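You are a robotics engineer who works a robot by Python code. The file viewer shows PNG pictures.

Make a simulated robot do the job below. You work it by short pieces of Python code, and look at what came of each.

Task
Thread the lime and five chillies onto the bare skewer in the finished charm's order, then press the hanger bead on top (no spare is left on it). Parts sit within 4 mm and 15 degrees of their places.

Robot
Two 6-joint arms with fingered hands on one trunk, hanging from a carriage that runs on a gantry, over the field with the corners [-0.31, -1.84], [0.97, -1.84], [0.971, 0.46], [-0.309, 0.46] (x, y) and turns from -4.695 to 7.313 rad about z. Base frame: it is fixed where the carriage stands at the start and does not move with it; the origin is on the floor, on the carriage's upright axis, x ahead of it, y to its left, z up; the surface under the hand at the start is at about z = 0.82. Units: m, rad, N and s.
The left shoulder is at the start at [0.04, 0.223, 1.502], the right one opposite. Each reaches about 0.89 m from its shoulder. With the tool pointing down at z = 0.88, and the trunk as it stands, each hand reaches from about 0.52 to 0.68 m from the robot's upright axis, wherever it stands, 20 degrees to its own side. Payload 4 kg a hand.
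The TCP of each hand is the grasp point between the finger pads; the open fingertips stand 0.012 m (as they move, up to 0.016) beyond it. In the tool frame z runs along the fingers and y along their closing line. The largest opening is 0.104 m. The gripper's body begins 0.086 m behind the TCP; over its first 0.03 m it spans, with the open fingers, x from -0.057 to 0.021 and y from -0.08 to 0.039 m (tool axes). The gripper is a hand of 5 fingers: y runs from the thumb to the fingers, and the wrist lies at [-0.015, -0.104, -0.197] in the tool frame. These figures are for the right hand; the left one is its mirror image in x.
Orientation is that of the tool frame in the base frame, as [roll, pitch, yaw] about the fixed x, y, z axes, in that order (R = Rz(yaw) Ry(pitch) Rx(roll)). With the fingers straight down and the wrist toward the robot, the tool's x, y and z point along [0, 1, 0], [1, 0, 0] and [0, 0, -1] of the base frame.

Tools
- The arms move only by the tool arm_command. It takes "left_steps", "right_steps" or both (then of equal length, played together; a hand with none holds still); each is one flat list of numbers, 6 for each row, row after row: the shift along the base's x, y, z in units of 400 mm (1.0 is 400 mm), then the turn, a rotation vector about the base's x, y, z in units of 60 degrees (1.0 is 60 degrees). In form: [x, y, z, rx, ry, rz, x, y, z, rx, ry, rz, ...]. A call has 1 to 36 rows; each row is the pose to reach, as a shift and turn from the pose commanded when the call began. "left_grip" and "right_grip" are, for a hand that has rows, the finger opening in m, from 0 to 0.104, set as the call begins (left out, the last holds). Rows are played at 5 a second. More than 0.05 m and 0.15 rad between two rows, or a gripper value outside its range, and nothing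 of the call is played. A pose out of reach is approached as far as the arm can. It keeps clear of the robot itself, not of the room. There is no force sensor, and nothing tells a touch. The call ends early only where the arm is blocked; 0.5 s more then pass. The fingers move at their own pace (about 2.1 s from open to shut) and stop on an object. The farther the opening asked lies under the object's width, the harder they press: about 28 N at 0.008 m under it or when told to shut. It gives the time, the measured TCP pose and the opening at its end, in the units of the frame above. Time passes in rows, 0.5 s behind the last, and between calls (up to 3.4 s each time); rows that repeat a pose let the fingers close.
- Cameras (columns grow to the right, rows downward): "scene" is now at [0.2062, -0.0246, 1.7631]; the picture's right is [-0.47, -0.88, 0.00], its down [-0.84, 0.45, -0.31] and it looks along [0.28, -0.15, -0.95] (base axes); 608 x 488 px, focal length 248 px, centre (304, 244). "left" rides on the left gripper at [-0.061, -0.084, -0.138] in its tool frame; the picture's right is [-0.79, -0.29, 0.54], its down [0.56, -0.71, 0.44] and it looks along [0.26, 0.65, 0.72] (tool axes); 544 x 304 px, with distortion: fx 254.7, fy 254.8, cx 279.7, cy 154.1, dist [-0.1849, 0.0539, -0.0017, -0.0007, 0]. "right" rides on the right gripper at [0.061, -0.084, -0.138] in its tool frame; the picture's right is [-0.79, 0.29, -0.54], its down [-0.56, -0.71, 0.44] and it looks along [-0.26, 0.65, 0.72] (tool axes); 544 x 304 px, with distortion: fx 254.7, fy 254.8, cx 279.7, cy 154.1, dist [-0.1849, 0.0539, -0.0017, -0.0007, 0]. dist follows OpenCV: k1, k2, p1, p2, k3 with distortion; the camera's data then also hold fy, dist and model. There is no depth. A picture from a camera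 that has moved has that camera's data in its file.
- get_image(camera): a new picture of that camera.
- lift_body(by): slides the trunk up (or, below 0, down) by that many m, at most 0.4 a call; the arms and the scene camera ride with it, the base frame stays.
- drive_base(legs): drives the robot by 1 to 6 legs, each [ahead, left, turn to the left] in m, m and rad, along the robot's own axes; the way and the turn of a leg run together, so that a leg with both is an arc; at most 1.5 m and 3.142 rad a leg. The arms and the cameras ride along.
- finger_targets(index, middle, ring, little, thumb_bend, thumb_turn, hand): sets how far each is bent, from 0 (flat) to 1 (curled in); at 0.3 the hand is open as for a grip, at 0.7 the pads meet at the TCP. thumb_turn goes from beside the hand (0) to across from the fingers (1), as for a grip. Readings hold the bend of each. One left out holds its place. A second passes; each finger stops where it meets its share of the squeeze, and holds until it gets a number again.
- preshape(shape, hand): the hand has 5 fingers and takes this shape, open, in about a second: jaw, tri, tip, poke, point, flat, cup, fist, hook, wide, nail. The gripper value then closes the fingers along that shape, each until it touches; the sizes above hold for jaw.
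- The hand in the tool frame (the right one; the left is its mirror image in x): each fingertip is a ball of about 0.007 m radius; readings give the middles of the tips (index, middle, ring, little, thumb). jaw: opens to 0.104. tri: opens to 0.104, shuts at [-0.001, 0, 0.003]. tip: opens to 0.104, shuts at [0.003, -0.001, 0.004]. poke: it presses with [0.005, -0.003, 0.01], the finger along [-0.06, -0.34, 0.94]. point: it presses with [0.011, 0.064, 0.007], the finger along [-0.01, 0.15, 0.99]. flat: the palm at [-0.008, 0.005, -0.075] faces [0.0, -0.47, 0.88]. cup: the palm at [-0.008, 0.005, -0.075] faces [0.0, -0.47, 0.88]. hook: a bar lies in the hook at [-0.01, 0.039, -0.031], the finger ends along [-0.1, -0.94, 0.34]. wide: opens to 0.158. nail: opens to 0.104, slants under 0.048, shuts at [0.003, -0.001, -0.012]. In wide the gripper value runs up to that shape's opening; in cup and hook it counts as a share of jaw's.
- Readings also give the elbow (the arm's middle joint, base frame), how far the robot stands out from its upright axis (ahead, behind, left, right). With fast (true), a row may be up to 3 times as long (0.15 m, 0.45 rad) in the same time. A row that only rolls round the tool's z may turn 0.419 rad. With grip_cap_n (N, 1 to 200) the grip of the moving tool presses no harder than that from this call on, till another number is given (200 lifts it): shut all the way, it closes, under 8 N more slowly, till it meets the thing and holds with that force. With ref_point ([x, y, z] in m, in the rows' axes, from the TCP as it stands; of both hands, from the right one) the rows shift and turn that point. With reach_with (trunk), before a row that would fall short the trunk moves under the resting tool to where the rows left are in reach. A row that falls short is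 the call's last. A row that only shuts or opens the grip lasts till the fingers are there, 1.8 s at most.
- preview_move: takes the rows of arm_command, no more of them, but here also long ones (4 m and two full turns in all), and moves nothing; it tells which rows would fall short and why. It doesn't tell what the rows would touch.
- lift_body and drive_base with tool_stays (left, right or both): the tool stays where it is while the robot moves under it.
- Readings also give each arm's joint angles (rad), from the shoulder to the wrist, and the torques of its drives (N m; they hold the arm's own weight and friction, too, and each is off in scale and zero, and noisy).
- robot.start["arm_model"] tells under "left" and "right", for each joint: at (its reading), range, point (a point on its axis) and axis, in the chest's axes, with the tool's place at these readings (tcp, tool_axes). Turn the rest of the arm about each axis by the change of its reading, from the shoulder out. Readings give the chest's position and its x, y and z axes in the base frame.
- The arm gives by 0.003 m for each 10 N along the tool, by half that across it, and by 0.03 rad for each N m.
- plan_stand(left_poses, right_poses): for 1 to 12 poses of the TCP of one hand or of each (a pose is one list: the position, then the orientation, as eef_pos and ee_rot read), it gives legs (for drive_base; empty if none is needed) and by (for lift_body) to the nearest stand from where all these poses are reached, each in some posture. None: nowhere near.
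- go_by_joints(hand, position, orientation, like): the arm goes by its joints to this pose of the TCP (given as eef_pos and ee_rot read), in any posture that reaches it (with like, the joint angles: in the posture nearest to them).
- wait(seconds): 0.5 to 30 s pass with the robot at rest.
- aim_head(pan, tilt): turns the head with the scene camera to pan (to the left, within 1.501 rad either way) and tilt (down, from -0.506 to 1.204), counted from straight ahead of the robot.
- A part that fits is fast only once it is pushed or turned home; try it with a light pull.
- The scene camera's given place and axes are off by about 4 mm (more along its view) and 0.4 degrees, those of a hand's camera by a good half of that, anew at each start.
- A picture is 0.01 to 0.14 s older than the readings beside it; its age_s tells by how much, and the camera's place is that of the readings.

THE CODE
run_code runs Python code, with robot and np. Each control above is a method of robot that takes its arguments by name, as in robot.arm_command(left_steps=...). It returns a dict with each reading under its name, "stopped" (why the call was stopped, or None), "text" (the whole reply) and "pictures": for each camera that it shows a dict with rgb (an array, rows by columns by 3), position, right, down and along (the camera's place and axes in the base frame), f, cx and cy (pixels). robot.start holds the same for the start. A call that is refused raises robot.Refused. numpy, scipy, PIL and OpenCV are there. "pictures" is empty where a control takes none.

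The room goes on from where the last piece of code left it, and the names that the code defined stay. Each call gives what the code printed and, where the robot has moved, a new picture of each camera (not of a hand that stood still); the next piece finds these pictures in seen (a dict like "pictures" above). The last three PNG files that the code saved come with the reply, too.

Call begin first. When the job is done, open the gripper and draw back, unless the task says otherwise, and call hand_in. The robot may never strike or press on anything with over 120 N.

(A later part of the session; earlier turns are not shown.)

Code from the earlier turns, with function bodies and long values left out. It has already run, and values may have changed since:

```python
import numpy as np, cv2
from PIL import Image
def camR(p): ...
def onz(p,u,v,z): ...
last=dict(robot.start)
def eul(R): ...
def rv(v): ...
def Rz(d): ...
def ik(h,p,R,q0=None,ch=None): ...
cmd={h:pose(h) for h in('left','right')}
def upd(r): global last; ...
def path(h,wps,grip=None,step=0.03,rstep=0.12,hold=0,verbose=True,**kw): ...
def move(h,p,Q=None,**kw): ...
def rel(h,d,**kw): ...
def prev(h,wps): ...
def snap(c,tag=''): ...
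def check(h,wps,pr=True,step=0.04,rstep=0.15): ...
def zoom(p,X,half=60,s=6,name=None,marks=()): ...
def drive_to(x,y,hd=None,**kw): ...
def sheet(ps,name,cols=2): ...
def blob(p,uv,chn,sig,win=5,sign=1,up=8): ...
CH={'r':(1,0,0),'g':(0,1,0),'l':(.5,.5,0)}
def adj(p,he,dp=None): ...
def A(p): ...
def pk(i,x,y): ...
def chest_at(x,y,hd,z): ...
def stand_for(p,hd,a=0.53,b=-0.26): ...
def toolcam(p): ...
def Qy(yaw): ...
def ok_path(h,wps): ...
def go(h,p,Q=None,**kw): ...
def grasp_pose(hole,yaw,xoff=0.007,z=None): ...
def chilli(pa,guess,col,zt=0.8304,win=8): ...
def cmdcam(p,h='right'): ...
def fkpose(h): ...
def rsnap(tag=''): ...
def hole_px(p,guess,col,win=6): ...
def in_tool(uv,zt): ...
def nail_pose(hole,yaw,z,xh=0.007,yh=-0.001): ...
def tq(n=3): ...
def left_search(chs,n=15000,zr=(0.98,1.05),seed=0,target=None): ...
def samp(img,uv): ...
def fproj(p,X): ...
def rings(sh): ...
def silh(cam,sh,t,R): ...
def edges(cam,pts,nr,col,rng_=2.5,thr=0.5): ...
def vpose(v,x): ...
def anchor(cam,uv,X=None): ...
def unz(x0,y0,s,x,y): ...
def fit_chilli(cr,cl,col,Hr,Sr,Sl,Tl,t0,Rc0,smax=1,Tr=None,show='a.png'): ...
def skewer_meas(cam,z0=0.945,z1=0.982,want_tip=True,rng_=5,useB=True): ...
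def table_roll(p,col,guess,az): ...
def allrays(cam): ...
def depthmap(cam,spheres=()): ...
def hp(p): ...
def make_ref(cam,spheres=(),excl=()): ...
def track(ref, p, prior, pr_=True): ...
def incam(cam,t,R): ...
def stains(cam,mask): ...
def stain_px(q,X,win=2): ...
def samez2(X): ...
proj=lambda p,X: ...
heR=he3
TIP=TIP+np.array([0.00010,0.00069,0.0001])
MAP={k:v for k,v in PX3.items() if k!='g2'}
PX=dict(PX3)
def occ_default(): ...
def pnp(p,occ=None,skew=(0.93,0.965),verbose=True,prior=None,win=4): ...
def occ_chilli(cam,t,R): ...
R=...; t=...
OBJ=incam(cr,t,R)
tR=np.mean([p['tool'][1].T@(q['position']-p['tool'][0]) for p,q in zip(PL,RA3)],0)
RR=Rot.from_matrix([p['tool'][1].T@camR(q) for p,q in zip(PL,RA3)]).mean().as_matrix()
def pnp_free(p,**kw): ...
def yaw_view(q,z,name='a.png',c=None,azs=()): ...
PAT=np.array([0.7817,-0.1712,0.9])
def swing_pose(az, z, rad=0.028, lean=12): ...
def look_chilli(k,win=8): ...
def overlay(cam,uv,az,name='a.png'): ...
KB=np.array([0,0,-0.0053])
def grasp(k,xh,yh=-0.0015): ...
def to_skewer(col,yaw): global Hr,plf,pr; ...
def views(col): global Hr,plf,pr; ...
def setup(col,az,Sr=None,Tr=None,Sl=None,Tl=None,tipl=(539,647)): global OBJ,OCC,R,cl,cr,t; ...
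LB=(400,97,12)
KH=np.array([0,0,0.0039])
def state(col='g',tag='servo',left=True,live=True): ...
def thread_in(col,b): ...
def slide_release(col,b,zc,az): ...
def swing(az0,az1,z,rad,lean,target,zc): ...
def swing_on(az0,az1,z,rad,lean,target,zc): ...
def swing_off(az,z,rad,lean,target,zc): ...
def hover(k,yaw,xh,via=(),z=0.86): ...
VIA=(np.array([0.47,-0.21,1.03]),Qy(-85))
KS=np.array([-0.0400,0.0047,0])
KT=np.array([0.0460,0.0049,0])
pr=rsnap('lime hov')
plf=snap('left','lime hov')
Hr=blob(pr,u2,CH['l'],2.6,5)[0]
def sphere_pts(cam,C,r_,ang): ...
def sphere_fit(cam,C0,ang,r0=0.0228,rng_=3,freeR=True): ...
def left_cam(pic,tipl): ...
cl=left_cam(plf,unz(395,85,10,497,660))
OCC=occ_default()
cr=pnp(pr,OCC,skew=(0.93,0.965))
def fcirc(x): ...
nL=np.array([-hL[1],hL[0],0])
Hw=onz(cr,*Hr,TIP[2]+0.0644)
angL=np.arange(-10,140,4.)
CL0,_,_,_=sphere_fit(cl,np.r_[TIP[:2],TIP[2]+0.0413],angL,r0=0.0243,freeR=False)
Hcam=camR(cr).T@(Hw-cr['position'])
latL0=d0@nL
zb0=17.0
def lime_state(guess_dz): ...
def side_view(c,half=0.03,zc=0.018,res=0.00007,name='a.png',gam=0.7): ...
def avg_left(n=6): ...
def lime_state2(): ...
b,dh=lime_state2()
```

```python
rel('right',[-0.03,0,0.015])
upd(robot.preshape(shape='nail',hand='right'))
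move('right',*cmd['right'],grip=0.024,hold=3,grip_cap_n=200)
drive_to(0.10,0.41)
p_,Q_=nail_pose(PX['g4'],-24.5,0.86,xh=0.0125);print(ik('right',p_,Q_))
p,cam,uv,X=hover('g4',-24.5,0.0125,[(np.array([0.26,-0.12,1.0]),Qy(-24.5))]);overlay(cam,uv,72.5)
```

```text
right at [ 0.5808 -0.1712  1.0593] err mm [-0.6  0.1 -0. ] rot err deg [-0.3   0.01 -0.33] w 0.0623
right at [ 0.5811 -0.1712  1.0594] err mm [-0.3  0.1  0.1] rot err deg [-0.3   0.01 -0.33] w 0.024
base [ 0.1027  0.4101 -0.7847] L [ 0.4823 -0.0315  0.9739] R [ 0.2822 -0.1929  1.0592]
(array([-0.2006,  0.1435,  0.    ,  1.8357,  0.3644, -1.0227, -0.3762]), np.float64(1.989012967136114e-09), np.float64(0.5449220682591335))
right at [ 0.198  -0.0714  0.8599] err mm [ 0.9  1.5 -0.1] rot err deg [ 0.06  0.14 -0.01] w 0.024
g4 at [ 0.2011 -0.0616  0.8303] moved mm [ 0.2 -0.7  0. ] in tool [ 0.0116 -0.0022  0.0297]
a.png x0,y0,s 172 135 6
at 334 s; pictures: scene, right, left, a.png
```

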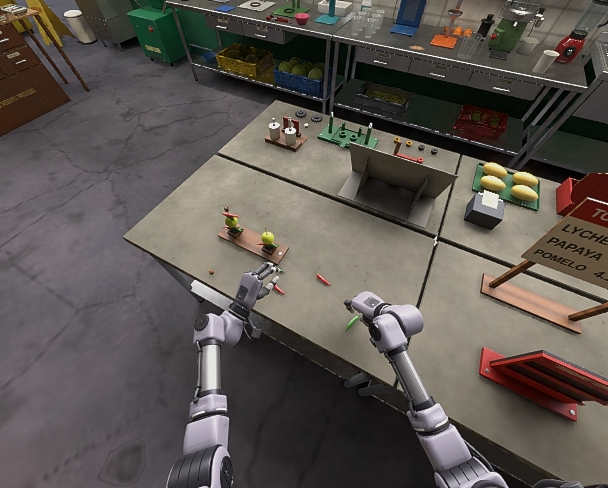

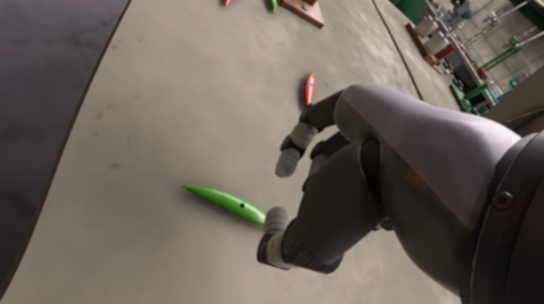

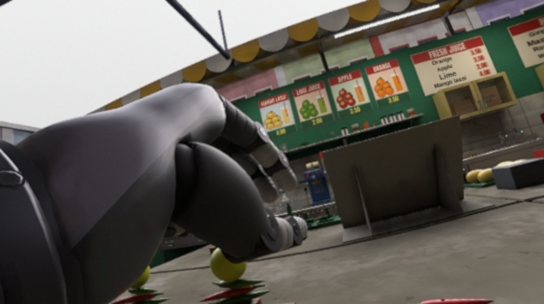

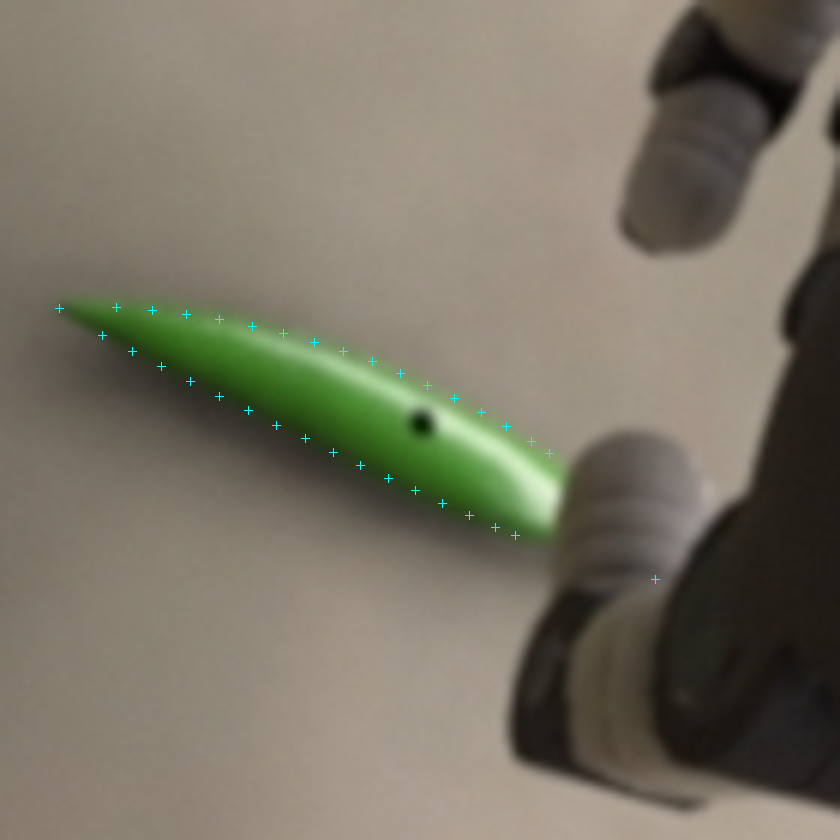

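```python
PX['g4']=X
Hr=grasp('g4',0.0145)
```

```text
g4 at [ 0.2003 -0.0606  0.8303] moved mm [-0.8  1.   0. ] in tool [ 0.0116 -0.0016 -0.0003]
dtq [-0.33 -0.62  0.31 -1.47 -0.05 -0.13  0.01]
pre [267.799  181.7872] 0.8138254064007255 0.8148
grip [267.2821 185.5838] 0.0078 [ 0.0068  0.008  -0.0122 -0.0002 -0.0139 -0.0132]
lift [263.3197 186.6592] 0.0068 [ 0.0068  0.008  -0.0122 -0.0003 -0.0128 -0.0122]
at 341 s; pictures: scene, right, a.png
```

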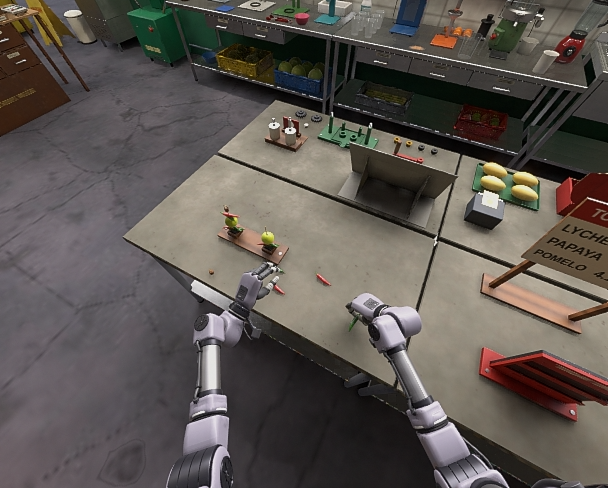

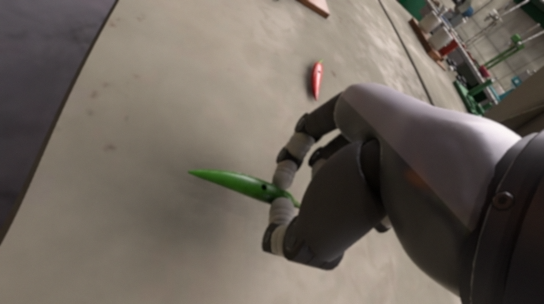

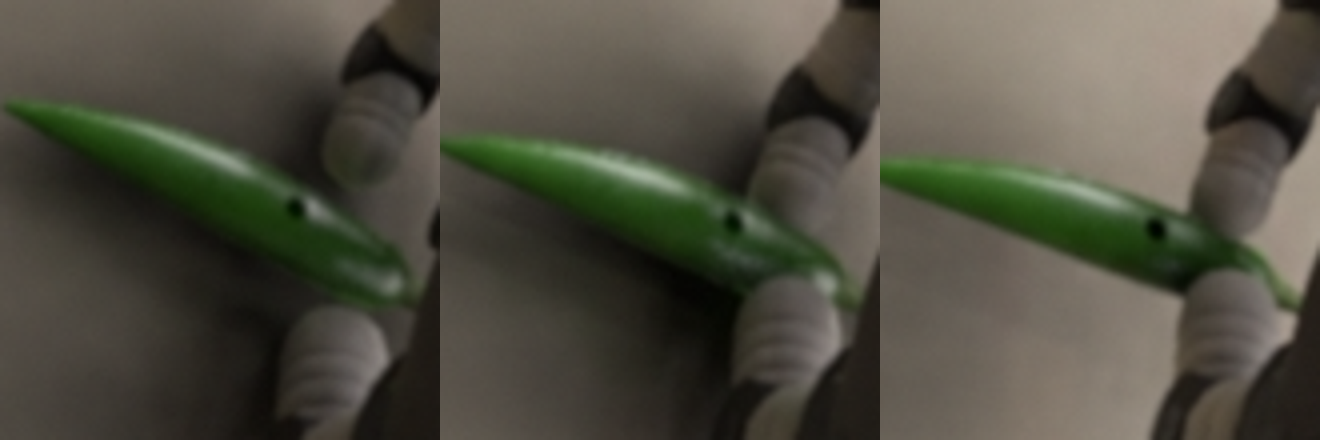

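```python
upd(robot.wait(seconds=2));print(hole_px(rsnap(),Hr,'g'))
go('right',cmd['right'][0]+[0,-0.05,0.06],Qy(-45),step=0.02)
drive_to(0.400,0.432)
Hr=hole_px(rsnap(),Hr,'g');print(Hr)
go('right',np.array([0.50,-0.17,1.04]),Qy(-70),step=0.02)
to_skewer('g',-82)
```

```text
[263.3122 186.7272]
right at [ 0.1961 -0.1235  0.899 ] err mm [0.4 1.9 0.8] rot err deg [-0.23 -0.15  0.26] w 0.0068
base [ 0.4015  0.4315 -0.786 ] L [ 0.782  -0.011   0.9757] R [ 0.4953 -0.1016  0.899 ]
[263.1206 186.888 ]
right at [ 0.4991 -0.1707  1.039 ] err mm [-0.9 -0.7 -1. ] rot err deg [-0.01 -0.07  0.23] w 0.0068
right at [ 0.4998 -0.1712  1.0388] err mm [-0.2 -1.2 -1.2] rot err deg [-0.01 -0.07  0.34] w 0.0068
right at [ 0.5948 -0.1804  1.0406] err mm [-0.7 -1.1  0.6] rot err deg [0.17 0.26 0.19] w 0.0069
right at [ 0.5944 -0.1807  1.0059] err mm [-1.1 -1.4 -0.1] rot err deg [0.17 0.26 0.31] w 0.0055
Hr [262.4254 188.3303]
a.png x0,y0,s 185 125 8
b 400 97 12
at 352 s; pictures: scene, right, left, a.png, b.png
```

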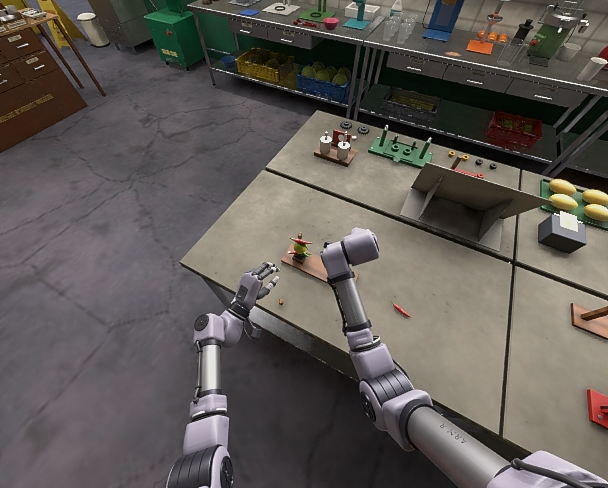

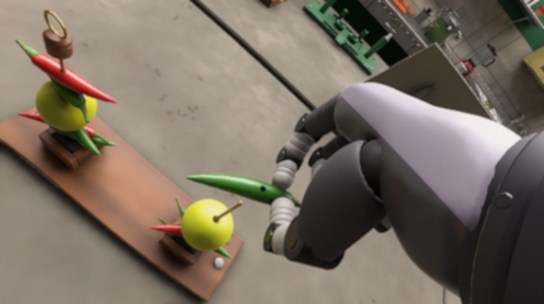

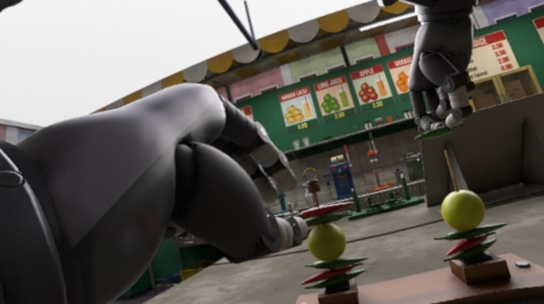

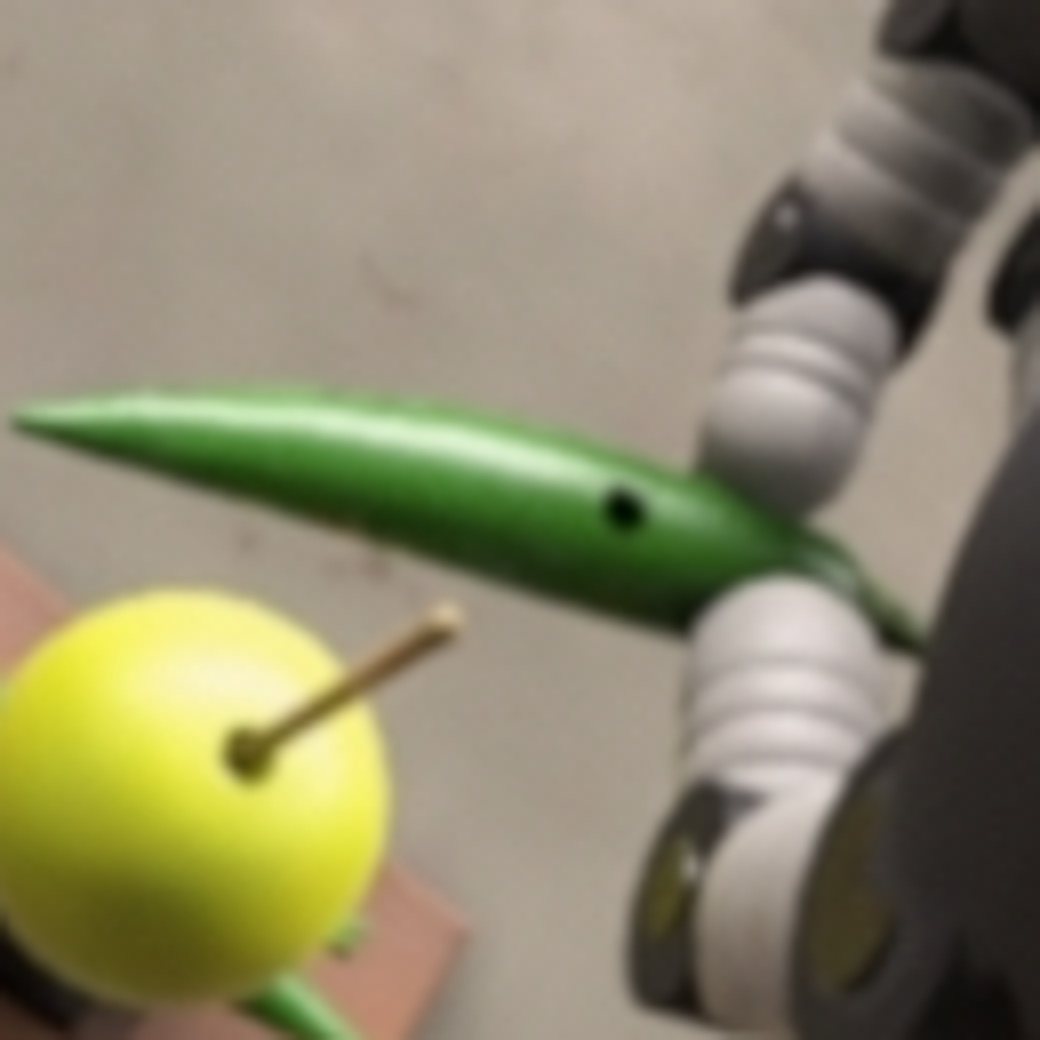

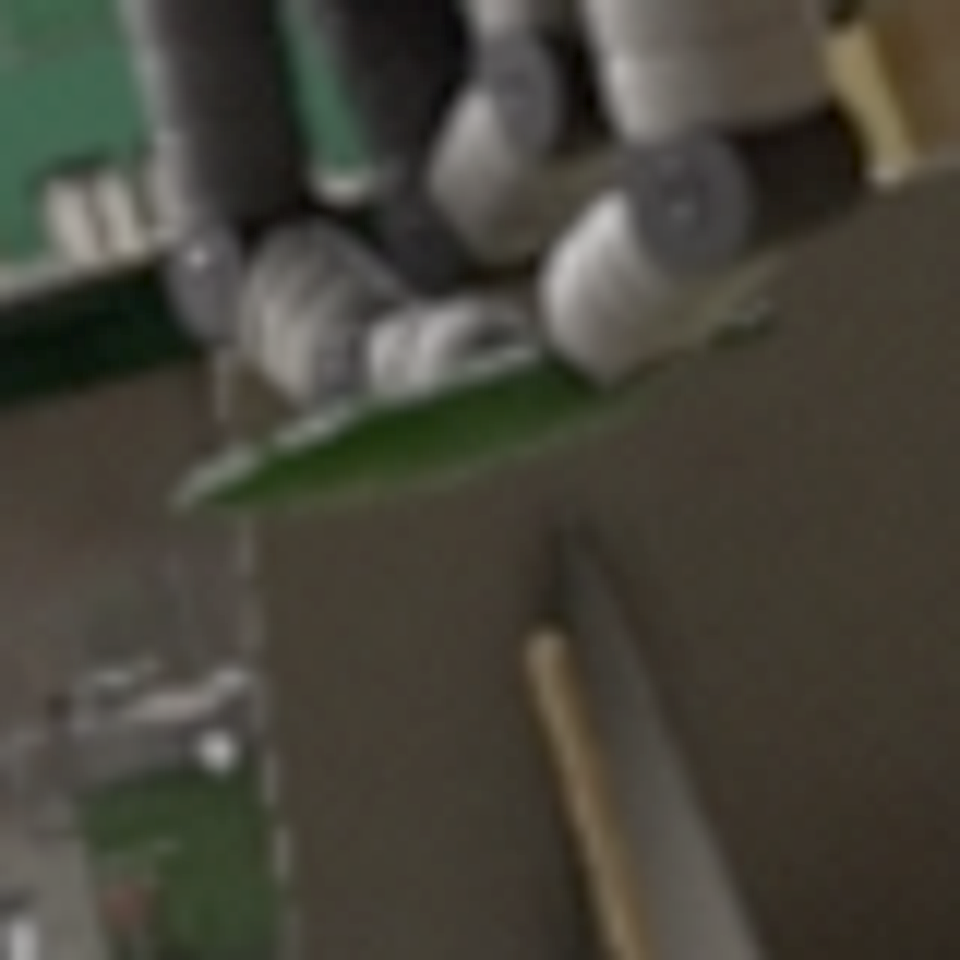

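```python
SKW=(0.966,0.982)
def setup(col,az,Sr=None,Tr=None,Sl=None,Tl=None,tipl=(539,647)):
    global cr,cl,OCC,OBJ,t,R
    t=TIP+[0,0,0.026];R=Rz(az);MAP.pop('l2',None)
    OCC=occ_chilli(adj(pr,heR),t,R)
    c0=pnp(pr,OCC,skew=None);print('skewer across, free pnp',skewer_meas(c0,*SKW,False,rng_=3,useB=False)[0])
    cr=pnp(pr,OCC,skew=SKW)
    ra=lambda xy: None if xy is None else unz(185,125,8,*xy)
    lb=lambda xy: None if xy is None else unz(*LB,*xy)
    cl=anchor(plf,lb(tipl))
    t,R=fit_chilli(cr,cl,col,Hr,ra(Sr),lb(Sl),lb(Tl),t,R,smax=1,Tr=ra(Tr))
    OBJ=incam(cr,t,R);OCC=occ_chilli(cr,t,R);print('in tool',tR+RR@OBJ[0])
    return (t+R@KB-TIP)*1e3
b=setup('g',22,Tr=(14,421),Sl=(768,308),Tl=(176,503),tipl=(546,645))
print(fproj(cr,TIP),unz(185,125,8,441,623))
```

```text
pnp [ 0.5  0.3 -0.8  1.7 -0.9 -0.6] ['screw', 's03', 's07', 's08', 's10', 's11', 's12', 's13'] res rms 0.30 max 0.7 skewer res -0.4
skewer across, free pnp 0.6088272340343162
pnp [ 1.1  0.1 -0.7  2.   0.4 -1.1] ['screw', 's03', 's07', 's08', 's10', 's11', 's12', 's13'] res rms 0.32 max 0.7 skewer res -0.7
res [-0.3  0.1  1.  -2.4 -0.3 -0.1  0.6 -0.3 -0.1  1.   1.7  0.9  0.7  0.  -0.3 -0.4 -0.9 -0.9 -1.5 -0.4 -0.3 -0.   0.3  1.   0.8  0.5  0.5 -0.3 -0.8
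 -1.4]
sd mm/centirad [0.14 0.25 0.39 3.82 0.88 0.71 0.14] bias 0.7
centre-TIP mm [-1.6  -1.6  25.94] bottom-TIP [-1.89 -1.9  20.65] roll,pitch,yaw [-1.7  4.2 23.6]
in tool [ 0.0151 -0.0049 -0.0064]
[239.4593 201.9769] [239.6875 202.4375]
at 352 s; pictures: a.png
```

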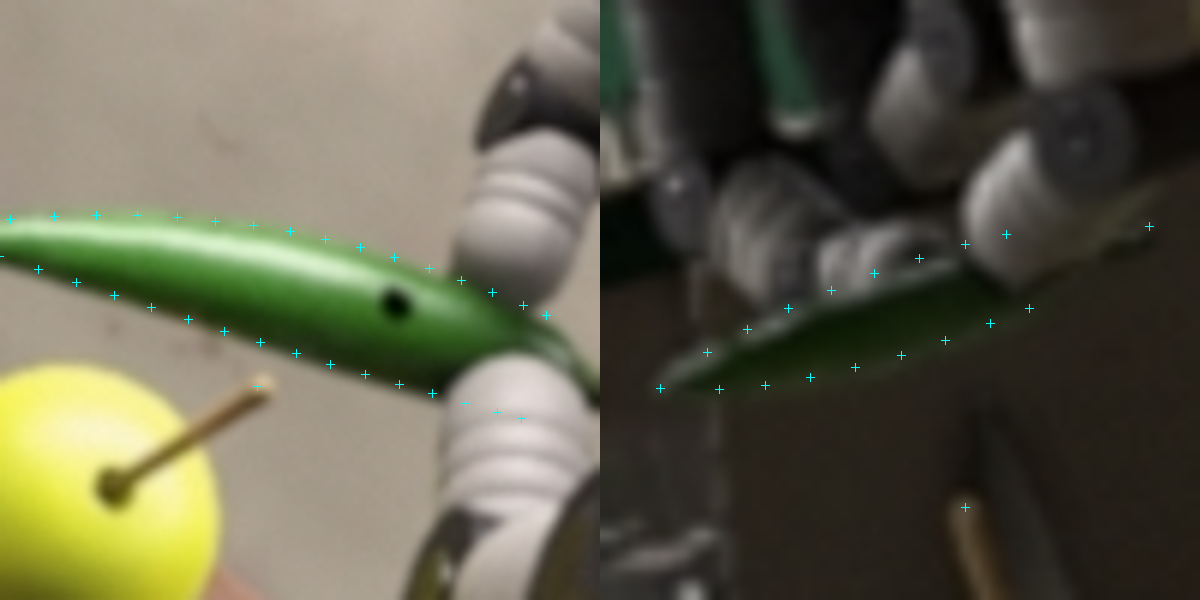

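```python
def add_l2(z):
    X0=np.r_[TIP[:2],z];d=np.linalg.norm(X0-cr['position'])
    u,st_=blob(cr,fproj(cr,X0),CH['l'],max(1.1,0.0013*255/d),4);MAP['l2']=onz(cr,*u,z);print('l2',(MAP['l2']-X0)*1e3,st_)
add_l2(0.934)
def state(col='g',tag='servo',left=True,live=True):
    p=rsnap(tag);q=pnp(p,OCC,skew=None,verbose=False)
    H=hole_px(p,Hr,col,4);t=q['position']+camR(q)@OBJ[0];R=camR(q)@OBJ[1]
    if live and (t+R@KB-TIP)[2]>-0.004:
        h0=t+R@KH;t=t+onz(q,*H,h0[2])-h0
    b=(t+R@KB-TIP)*1e3
    print('cmd z %.4f'%cmd['right'][0][2],'bottom-TIP',b.round(2),'rpy',np.degrees(eul(R)).round(1),'hole px moved',(H-Hr).round(2),'tq',last['right_joint torques'][3:6],'w',last['right_width'])
    ims=[zoom(q,Hr+[-20,5],50,5,None,[t+R@KH,TIP])]
    if left:
        l=snap('left',tag);c2=dict(cl);c2['rgb']=l['rgb'];a=zoom(c2,TIP+[0,0,0.003],25,10,None,[t+R@KS,t+R@KT,t+R@KB,TIP]);ims.append((255*(a/255.)**0.7).astype(np.uint8))
    return b,H-Hr,ims,q
def level(frac=0.85):
    pit=eul(R)[1];D=rv(-R[:,1]*pit*frac);c_=t+R@KB;p_,Q_=cmd['right']
    off=cr['position']-camR(cr)@RR.T@tR
    move('right',p_+(D@(off-c_)+c_-off),D@Q_,hold=2,verbose=False)
level();b,dh,im,q=state('g')
b=thread_in('g',b)
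```

```text
l2 [-0.7179  0.5061  0.    ] 29.230310542294387
cmd z 1.0050 bottom-TIP [-1.48 -2.33 20.81] rpy [-1.9  0.7 23.6] hole px moved [-0.09  0.12] tq [7.47, -1.27, 0.42] w 0.0058
cmd z 0.9952 bottom-TIP [ 0.56 -0.3  11.06] rpy [-1.9  0.8 23.6] hole px moved [-0.1   0.12] tq [7.53, -1.18, 0.48] w 0.0058
cmd z 0.9902 bottom-TIP [ 0.38 -0.42  4.72] rpy [-1.9  0.8 23.6] hole px moved [-0.11  0.11] tq [7.62, -1.19, 0.44] w 0.0058
cmd z 0.9889 bottom-TIP [ 0.37 -0.53  3.7 ] rpy [-1.9  0.8 23.6] hole px moved [-0.1   0.08] tq [7.65, -1.27, 0.41] w 0.0058
cmd z 0.9889 bottom-TIP [-0.39  0.52  3.35] rpy [-2.   0.8 23.6] hole px moved [-0.1   0.12] tq [7.63, -1.27, 0.42] w 0.0058
cmd z 0.9889 bottom-TIP [ 0.32 -0.47  4.25] rpy [-2.   0.8 23.6] hole px moved [-0.11  0.1 ] tq [7.77, -1.19, 0.44] w 0.0058
cmd z 0.9869 bottom-TIP [-0.46  0.48  2.34] rpy [-2.   0.7 23.6] hole px moved [-0.08  0.09] tq [7.59, -1.24, 0.43] w 0.0058
cmd z 0.9849 bottom-TIP [-0.34  0.64  0.32] rpy [-2.   0.7 23.6] hole px moved [-0.08  0.11] tq [7.8, -1.18, 0.34] w 0.0058
cmd z 0.9829 bottom-TIP [-0.2   0.28 -0.91] rpy [-1.9  0.8 23.6] hole px moved [ 0.13 -0.16] tq [7.79, -1.14, 0.47] w 0.0058
cmd z 0.9809 bottom-TIP [-0.05 -0.59 -3.66] rpy [-2.1  0.8 23.7] hole px moved [ 0.01 -0.28] tq [7.78, -1.15, 0.44] w 0.0058
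cmd z 0.9789 bottom-TIP [-0.21 -0.45 -5.58] rpy [-2.   0.7 23.6] hole px moved [-0.52 -1.19] tq [7.76, -1.17, 0.46] w 0.0058
chilli moved
at 360 s; pictures: scene, right, a.png
```

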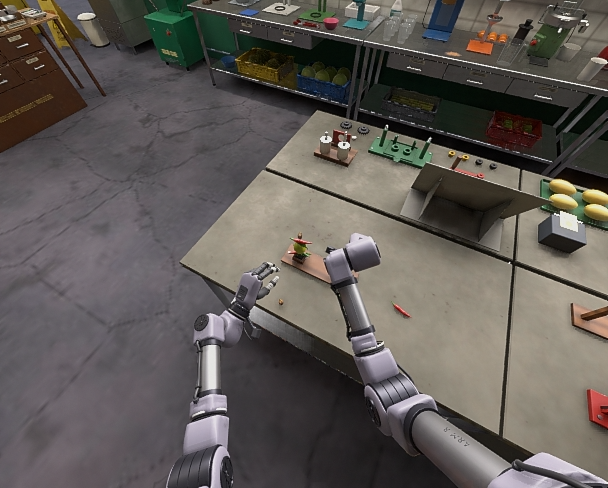

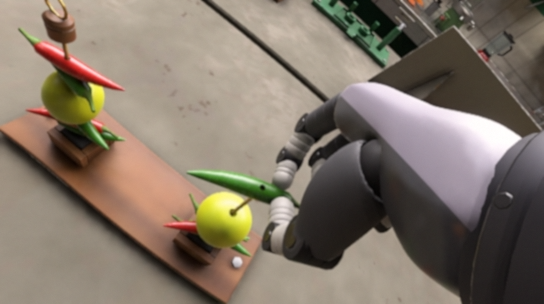

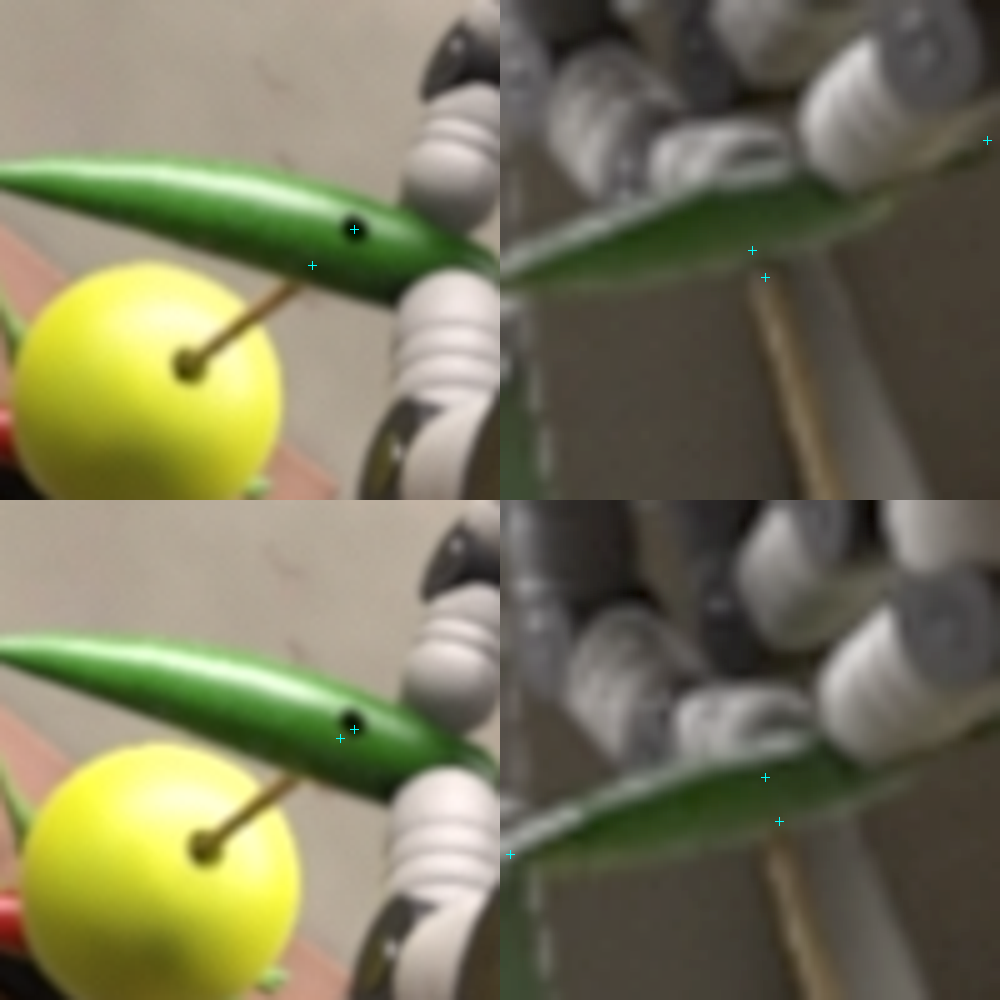

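```python
for dz in(4,6,9,9):
    rel('right',[-0.5*b[0]*1e-3,-0.5*b[1]*1e-3,-dz*1e-3],step=0.003,hold=2,verbose=False)
    b,dh,im,q=state('g');assert np.linalg.norm(dh)<4.5
Image.fromarray(np.hstack(im)).save('a.png')
def about_skewer(deg,q,dz=0):
    p_,Q_=cmd['right'];off=q['position']-camR(q)@RR.T@tR;c_=np.r_[TIP[:2],off[2]]
    n=int(abs(deg)/4)+1
    return [(p_+(Rz(a)@(off-c_)+c_-off)+[0,0,dz*a/deg],Rz(a)@Q_) for a in np.linspace(0,deg,n+1)[1:]]
wp=about_skewer(-30,q);print(check('right',wp,pr=False)[-1].round(2));print(prev('right',wp+[(wp[-1][0]-[0,0,0.014],None),(wp[-1][0]+[0,0,0.06],None)]))
```

```text
cmd z 0.9749 bottom-TIP [  0.01  -0.02 -10.47] rpy [-2.1  0.6 23.7] hole px moved [-2.5 -0.9] tq [7.99, -1.21, 0.41] w 0.0058
cmd z 0.9689 bottom-TIP [ -0.38   0.75 -16.58] rpy [-2.1  0.5 23.7] hole px moved [-0.18 -0.88] tq [7.88, -1.17, 0.51] w 0.0058
cmd z 0.9599 bottom-TIP [ -0.53  -0.54 -26.23] rpy [-2.2  0.2 23.7] hole px moved [-0.53 -0.84] tq [8.22, -1.28, 0.42] w 0.0058
cmd z 0.9509 bottom-TIP [  1.36  -0.24 -34.25] rpy [-2.   0.8 23.6] hole px moved [ 0.15 -0.01] tq [7.92, -1.23, 0.33] w 0.0057
[ 0.36 -0.16  1.3  -0.72 -1.39  1.25  0.    0.25]
every row is in reach
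right fingertips at the last pose, as now bent (base frame): [[0.597, -0.18, 1.022], [0.583, -0.163, 1.066], [0.568, -0.154, 1.072], [0.553, -0.146, 1.076], [0.598, -0.159, 1.023]]
at 365 s; pictures: scene, right, a.png
```

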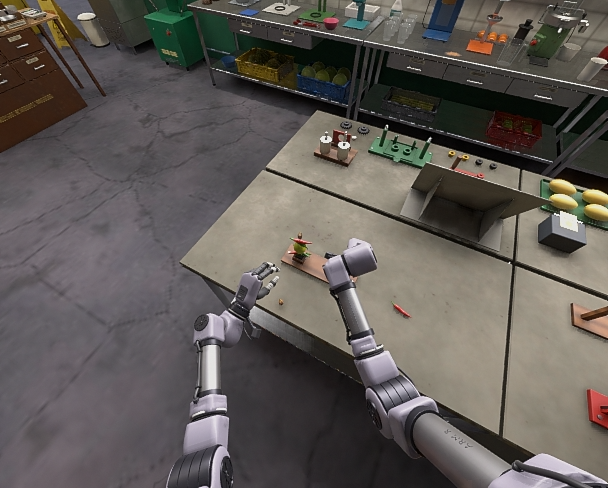

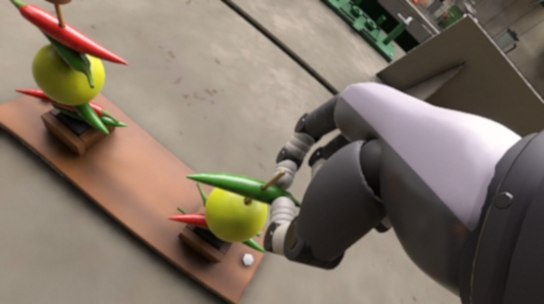

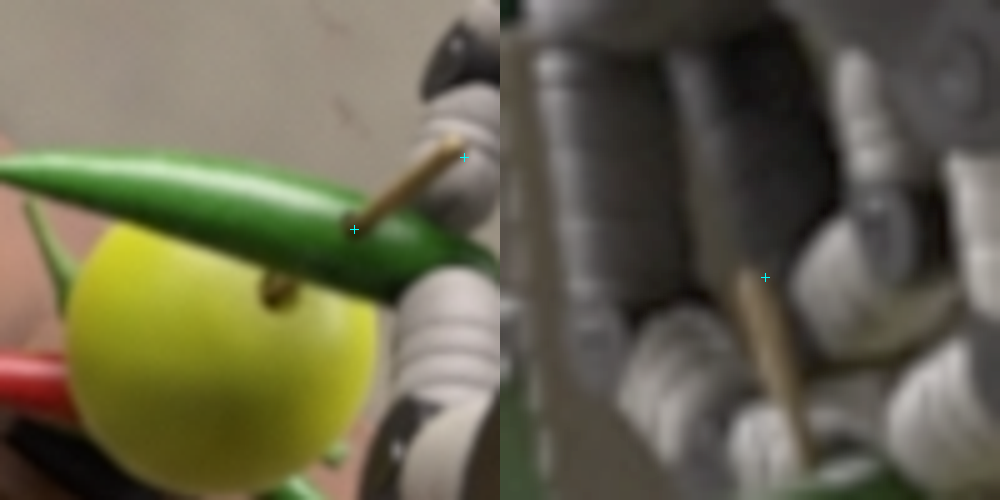

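```python
rel('right',[-0.7*b[0]*1e-3,-0.7*b[1]*1e-3,0],hold=2,verbose=False);b,dh,im,q=state('g')
for k in range(2):
    path('right',about_skewer(-15,q),hold=2,verbose=False);b,dh,im,q=state('g')
    rel('right',[-0.6*b[0]*1e-3,-0.6*b[1]*1e-3,-0.004],hold=2,verbose=False);b,dh,im,q=state('g')
side_view(avg_left(3),0.05,-0.035,0.00011);
```

```text
cmd z 0.9509 bottom-TIP [ -0.17   0.23 -34.26] rpy [-2.   0.8 23.6] hole px moved [ 0.1  -0.01] tq [7.79, -1.24, 0.36] w 0.0057
cmd z 0.9509 bottom-TIP [ -0.18   0.2  -33.65] rpy [-2.   0.6  8.7] hole px moved [0.48 0.18] tq [7.86, -1.35, 0.39] w 0.0057
cmd z 0.9469 bottom-TIP [  0.24   0.3  -37.89] rpy [-2.1  0.7  8.8] hole px moved [0.64 0.28] tq [7.68, -1.32, 0.28] w 0.0057
cmd z 0.9469 bottom-TIP [ -0.21  -0.6  -38.29] rpy [-2.   0.5 -6.3] hole px moved [-1.42 -1.68] tq [7.42, -1.41, 0.17] w 0.0057
cmd z 0.9429 bottom-TIP [ -0.74   0.46 -42.41] rpy [-2.   0.4 -6.1] hole px moved [0.95 0.38] tq [7.67, -1.49, 0.18] w 0.0055
at 370 s; pictures: scene, right, a.png
```

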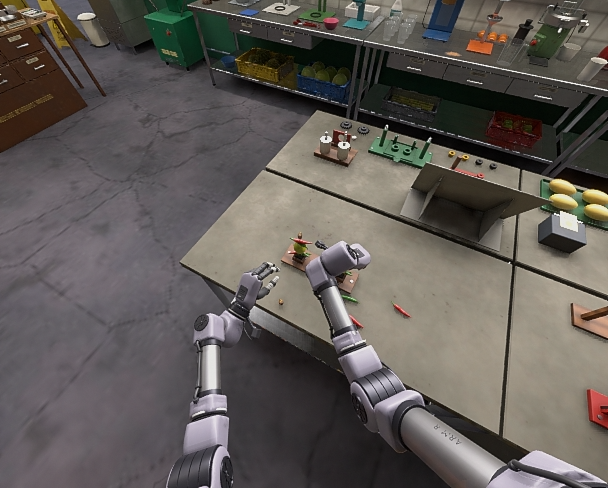

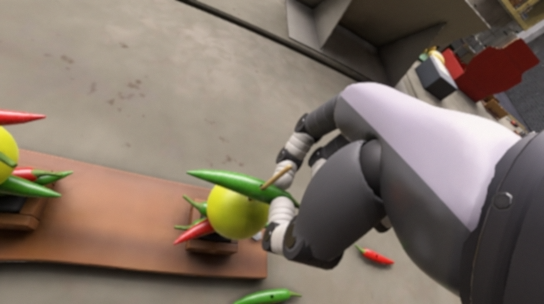

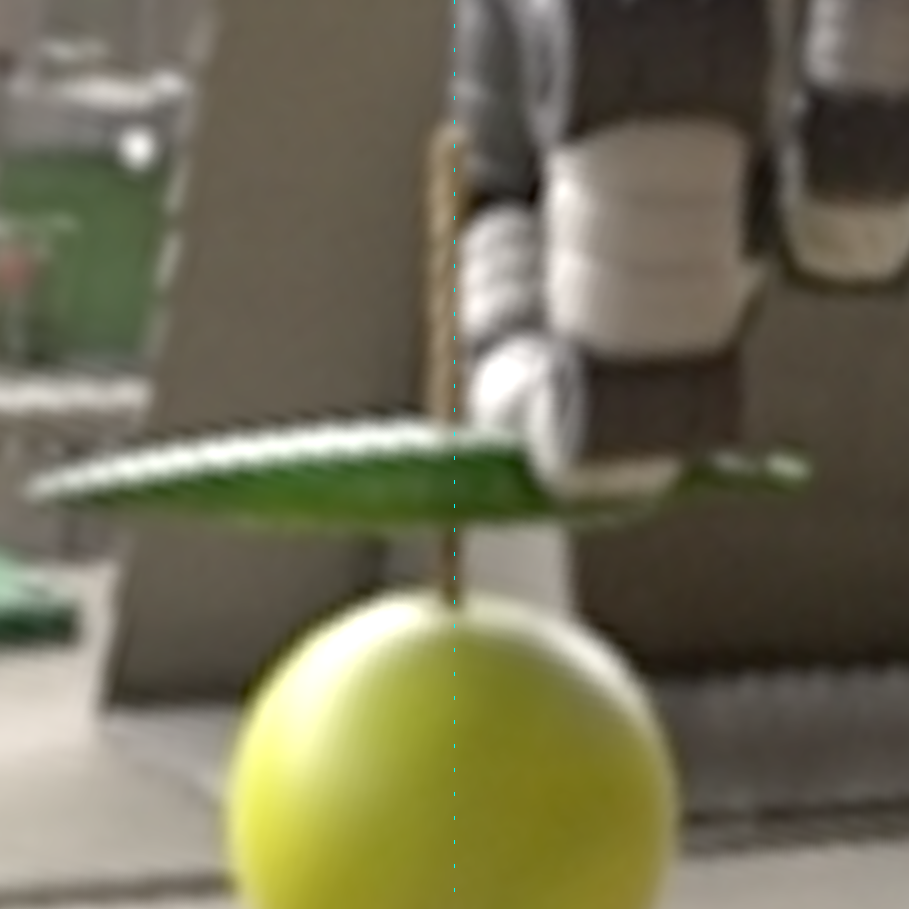

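```python
rel('right',[-0.3*b[0]*1e-3,-0.3*b[1]*1e-3,-0.0068],step=0.003,hold=2,verbose=False);b,dh,im,q=state('g')
move('right',*cmd['right'],grip=0.02,hold=6,verbose=False)
rel('right',-cmd['right'][1][:,0]*0.003+[0,0,0.012],step=0.004,verbose=False)
rel('right',[0,0,0.075],step=0.012,hold=1,verbose=False)
go('right',[0.585,-0.185,1.04],Qy(-85))
p=rsnap('after');q=pnp_free(p)
sheet([yaw_view(q,0.941,None,azs=[-3]),yaw_view(q,0.940,None,c=PAT,azs=[-3])],'a.png');side_view(avg_left(3),0.08,-0.065,0.00017,'b.png');
```

```text
cmd z 0.9361 bottom-TIP [  0.41   0.77 -48.42] rpy [-2.   0.6 -6.2] hole px moved [ 0.01 -0.2 ] tq [7.68, -1.43, 0.17] w 0.0055
right at [ 0.5833 -0.1859  1.0384] err mm [-1.7 -0.9 -1.6] rot err deg [0.06 0.35 0.39] w 0.0204
pnp [-0.2  0.4  0.3  0.5  0.5  0.2] ['screw', 's03', 's07', 's08', 's10', 's11', 's12', 's13', 's14'] res rms 0.38 max 0.8 skewer res -0.8
at 378 s; pictures: scene, right, a.png, b.png
```

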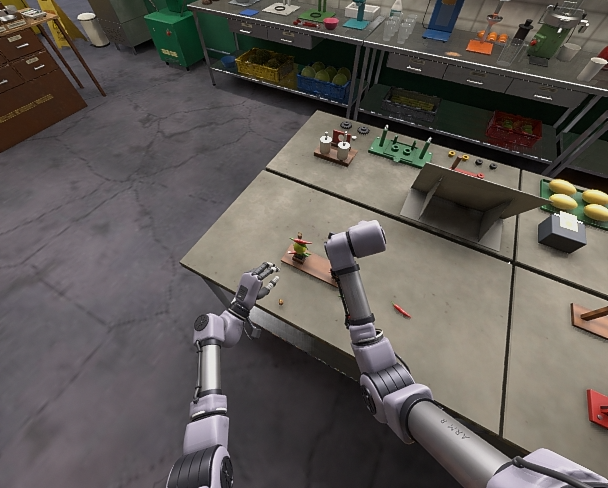

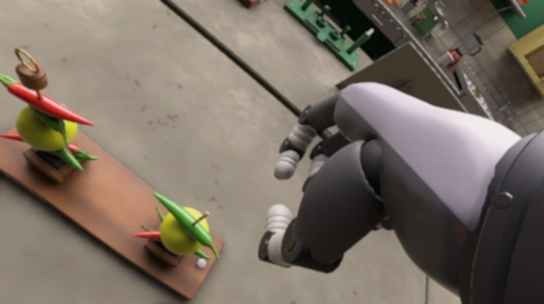

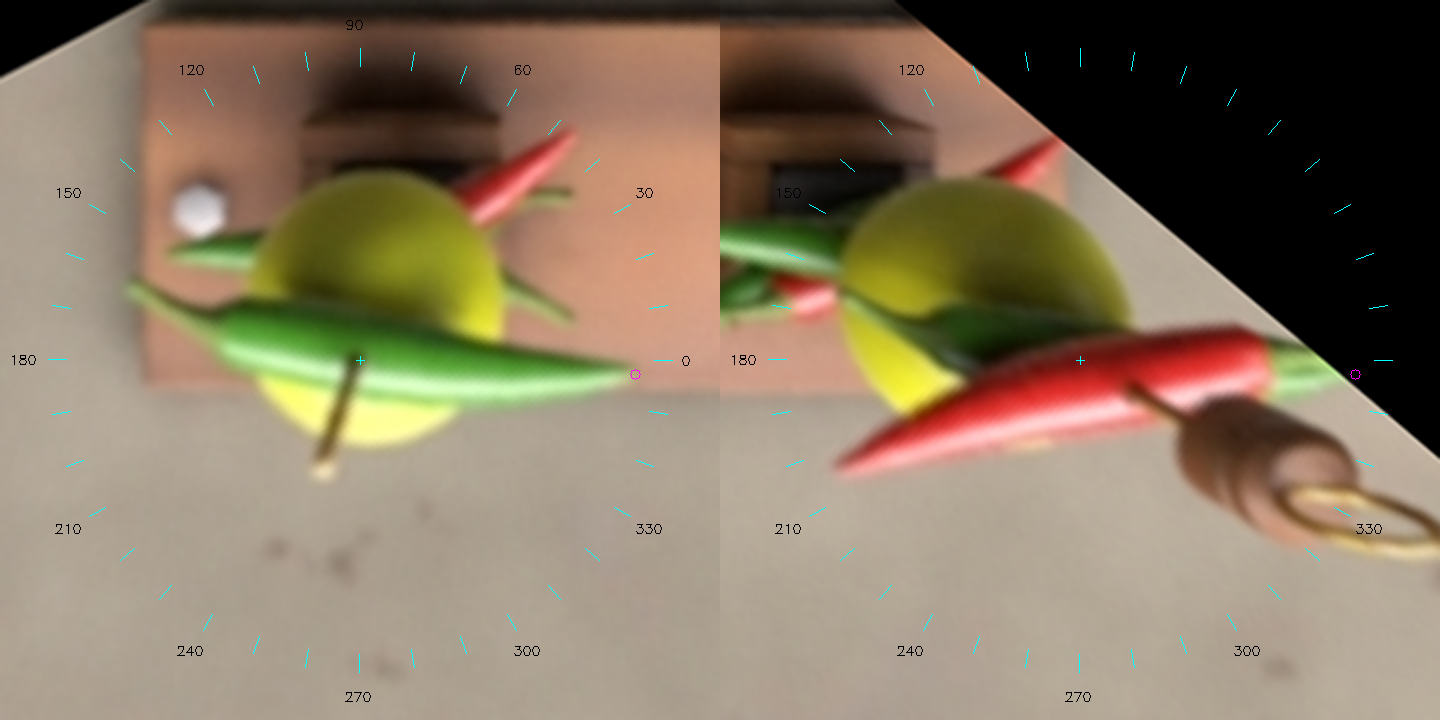

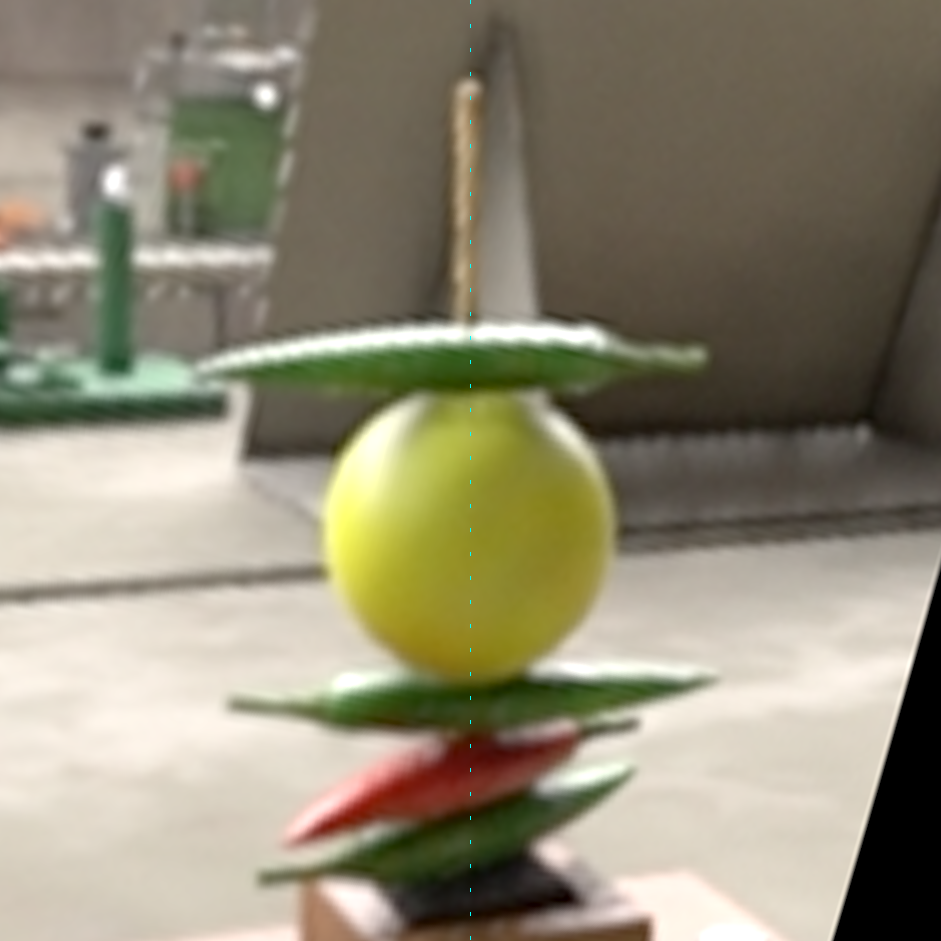

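```python
MAP.pop('l2',None)
p,cam,uv,X=hover('r3',-114,0.0145,[VIA]);overlay(cam,uv,162.8)
```

```text
right at [ 0.3533 -0.1502  0.8599] err mm [-1.  -0.1 -0.1] rot err deg [-0.19  0.08  0.16] w 0.0231
r3 at [ 0.3673 -0.1538  0.8303] moved mm [-0.8  0.8 -0. ] in tool [ 0.013  -0.0027  0.0297]
a.png x0,y0,s 170 135 6
at 381 s; pictures: scene, right, a.png
```

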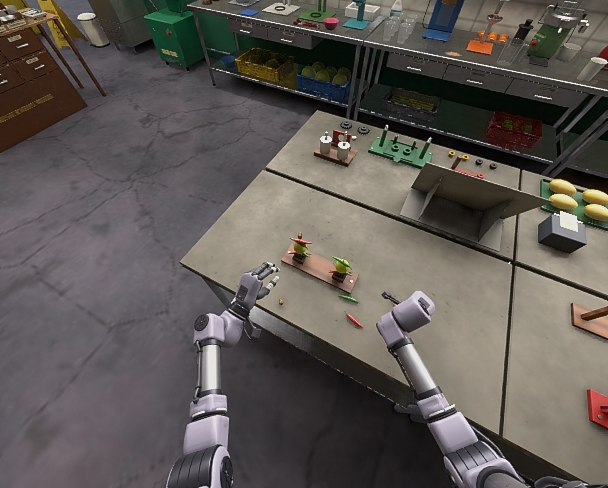

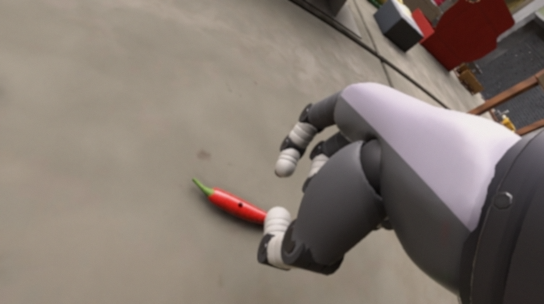

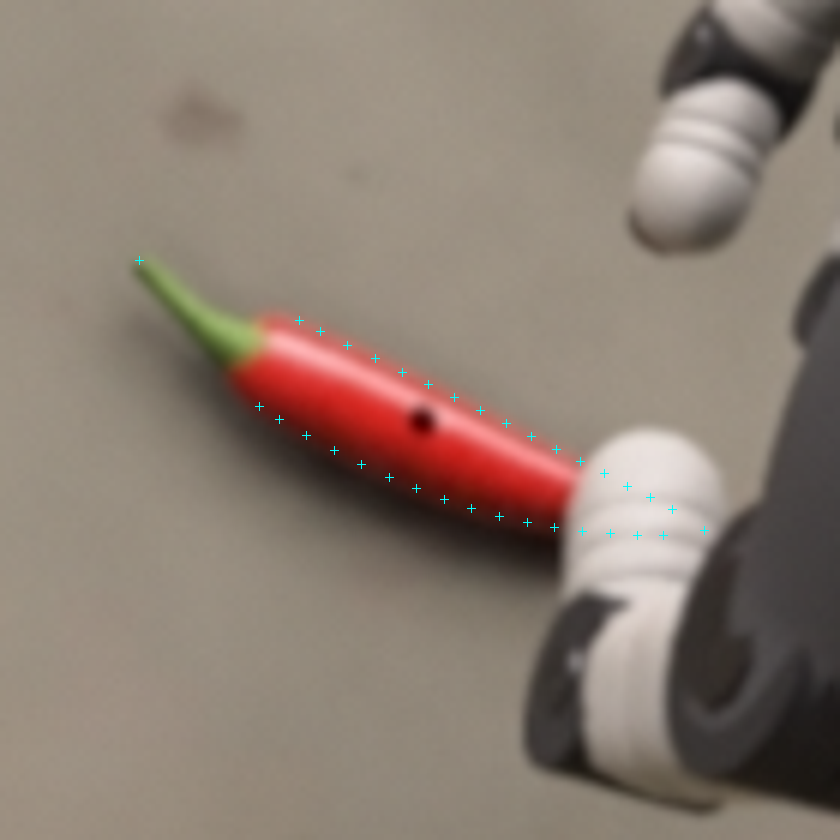

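```python
PX['r3']=X
Hr=grasp('r3',0.0145)
```

```text
r3 at [ 0.3663 -0.1543  0.8303] moved mm [-1.  -0.5  0. ] in tool [ 0.0135 -0.0032 -0.0003]
dtq [-0.41 -0.16 -0.02 -1.32  0.54 -0.08 -0.05]
pre [270.5334 182.895 ] 0.8149723487857696 0.8141
grip [271.1653 185.6642] 0.0091 [ 0.0069  0.0094 -0.0118 -0.0003 -0.0136 -0.0141]
lift [266.8917 187.8987] 0.0071 [ 0.0076  0.008  -0.0126 -0.0003 -0.0136 -0.0127]
at 388 s; pictures: scene, right, a.png
```

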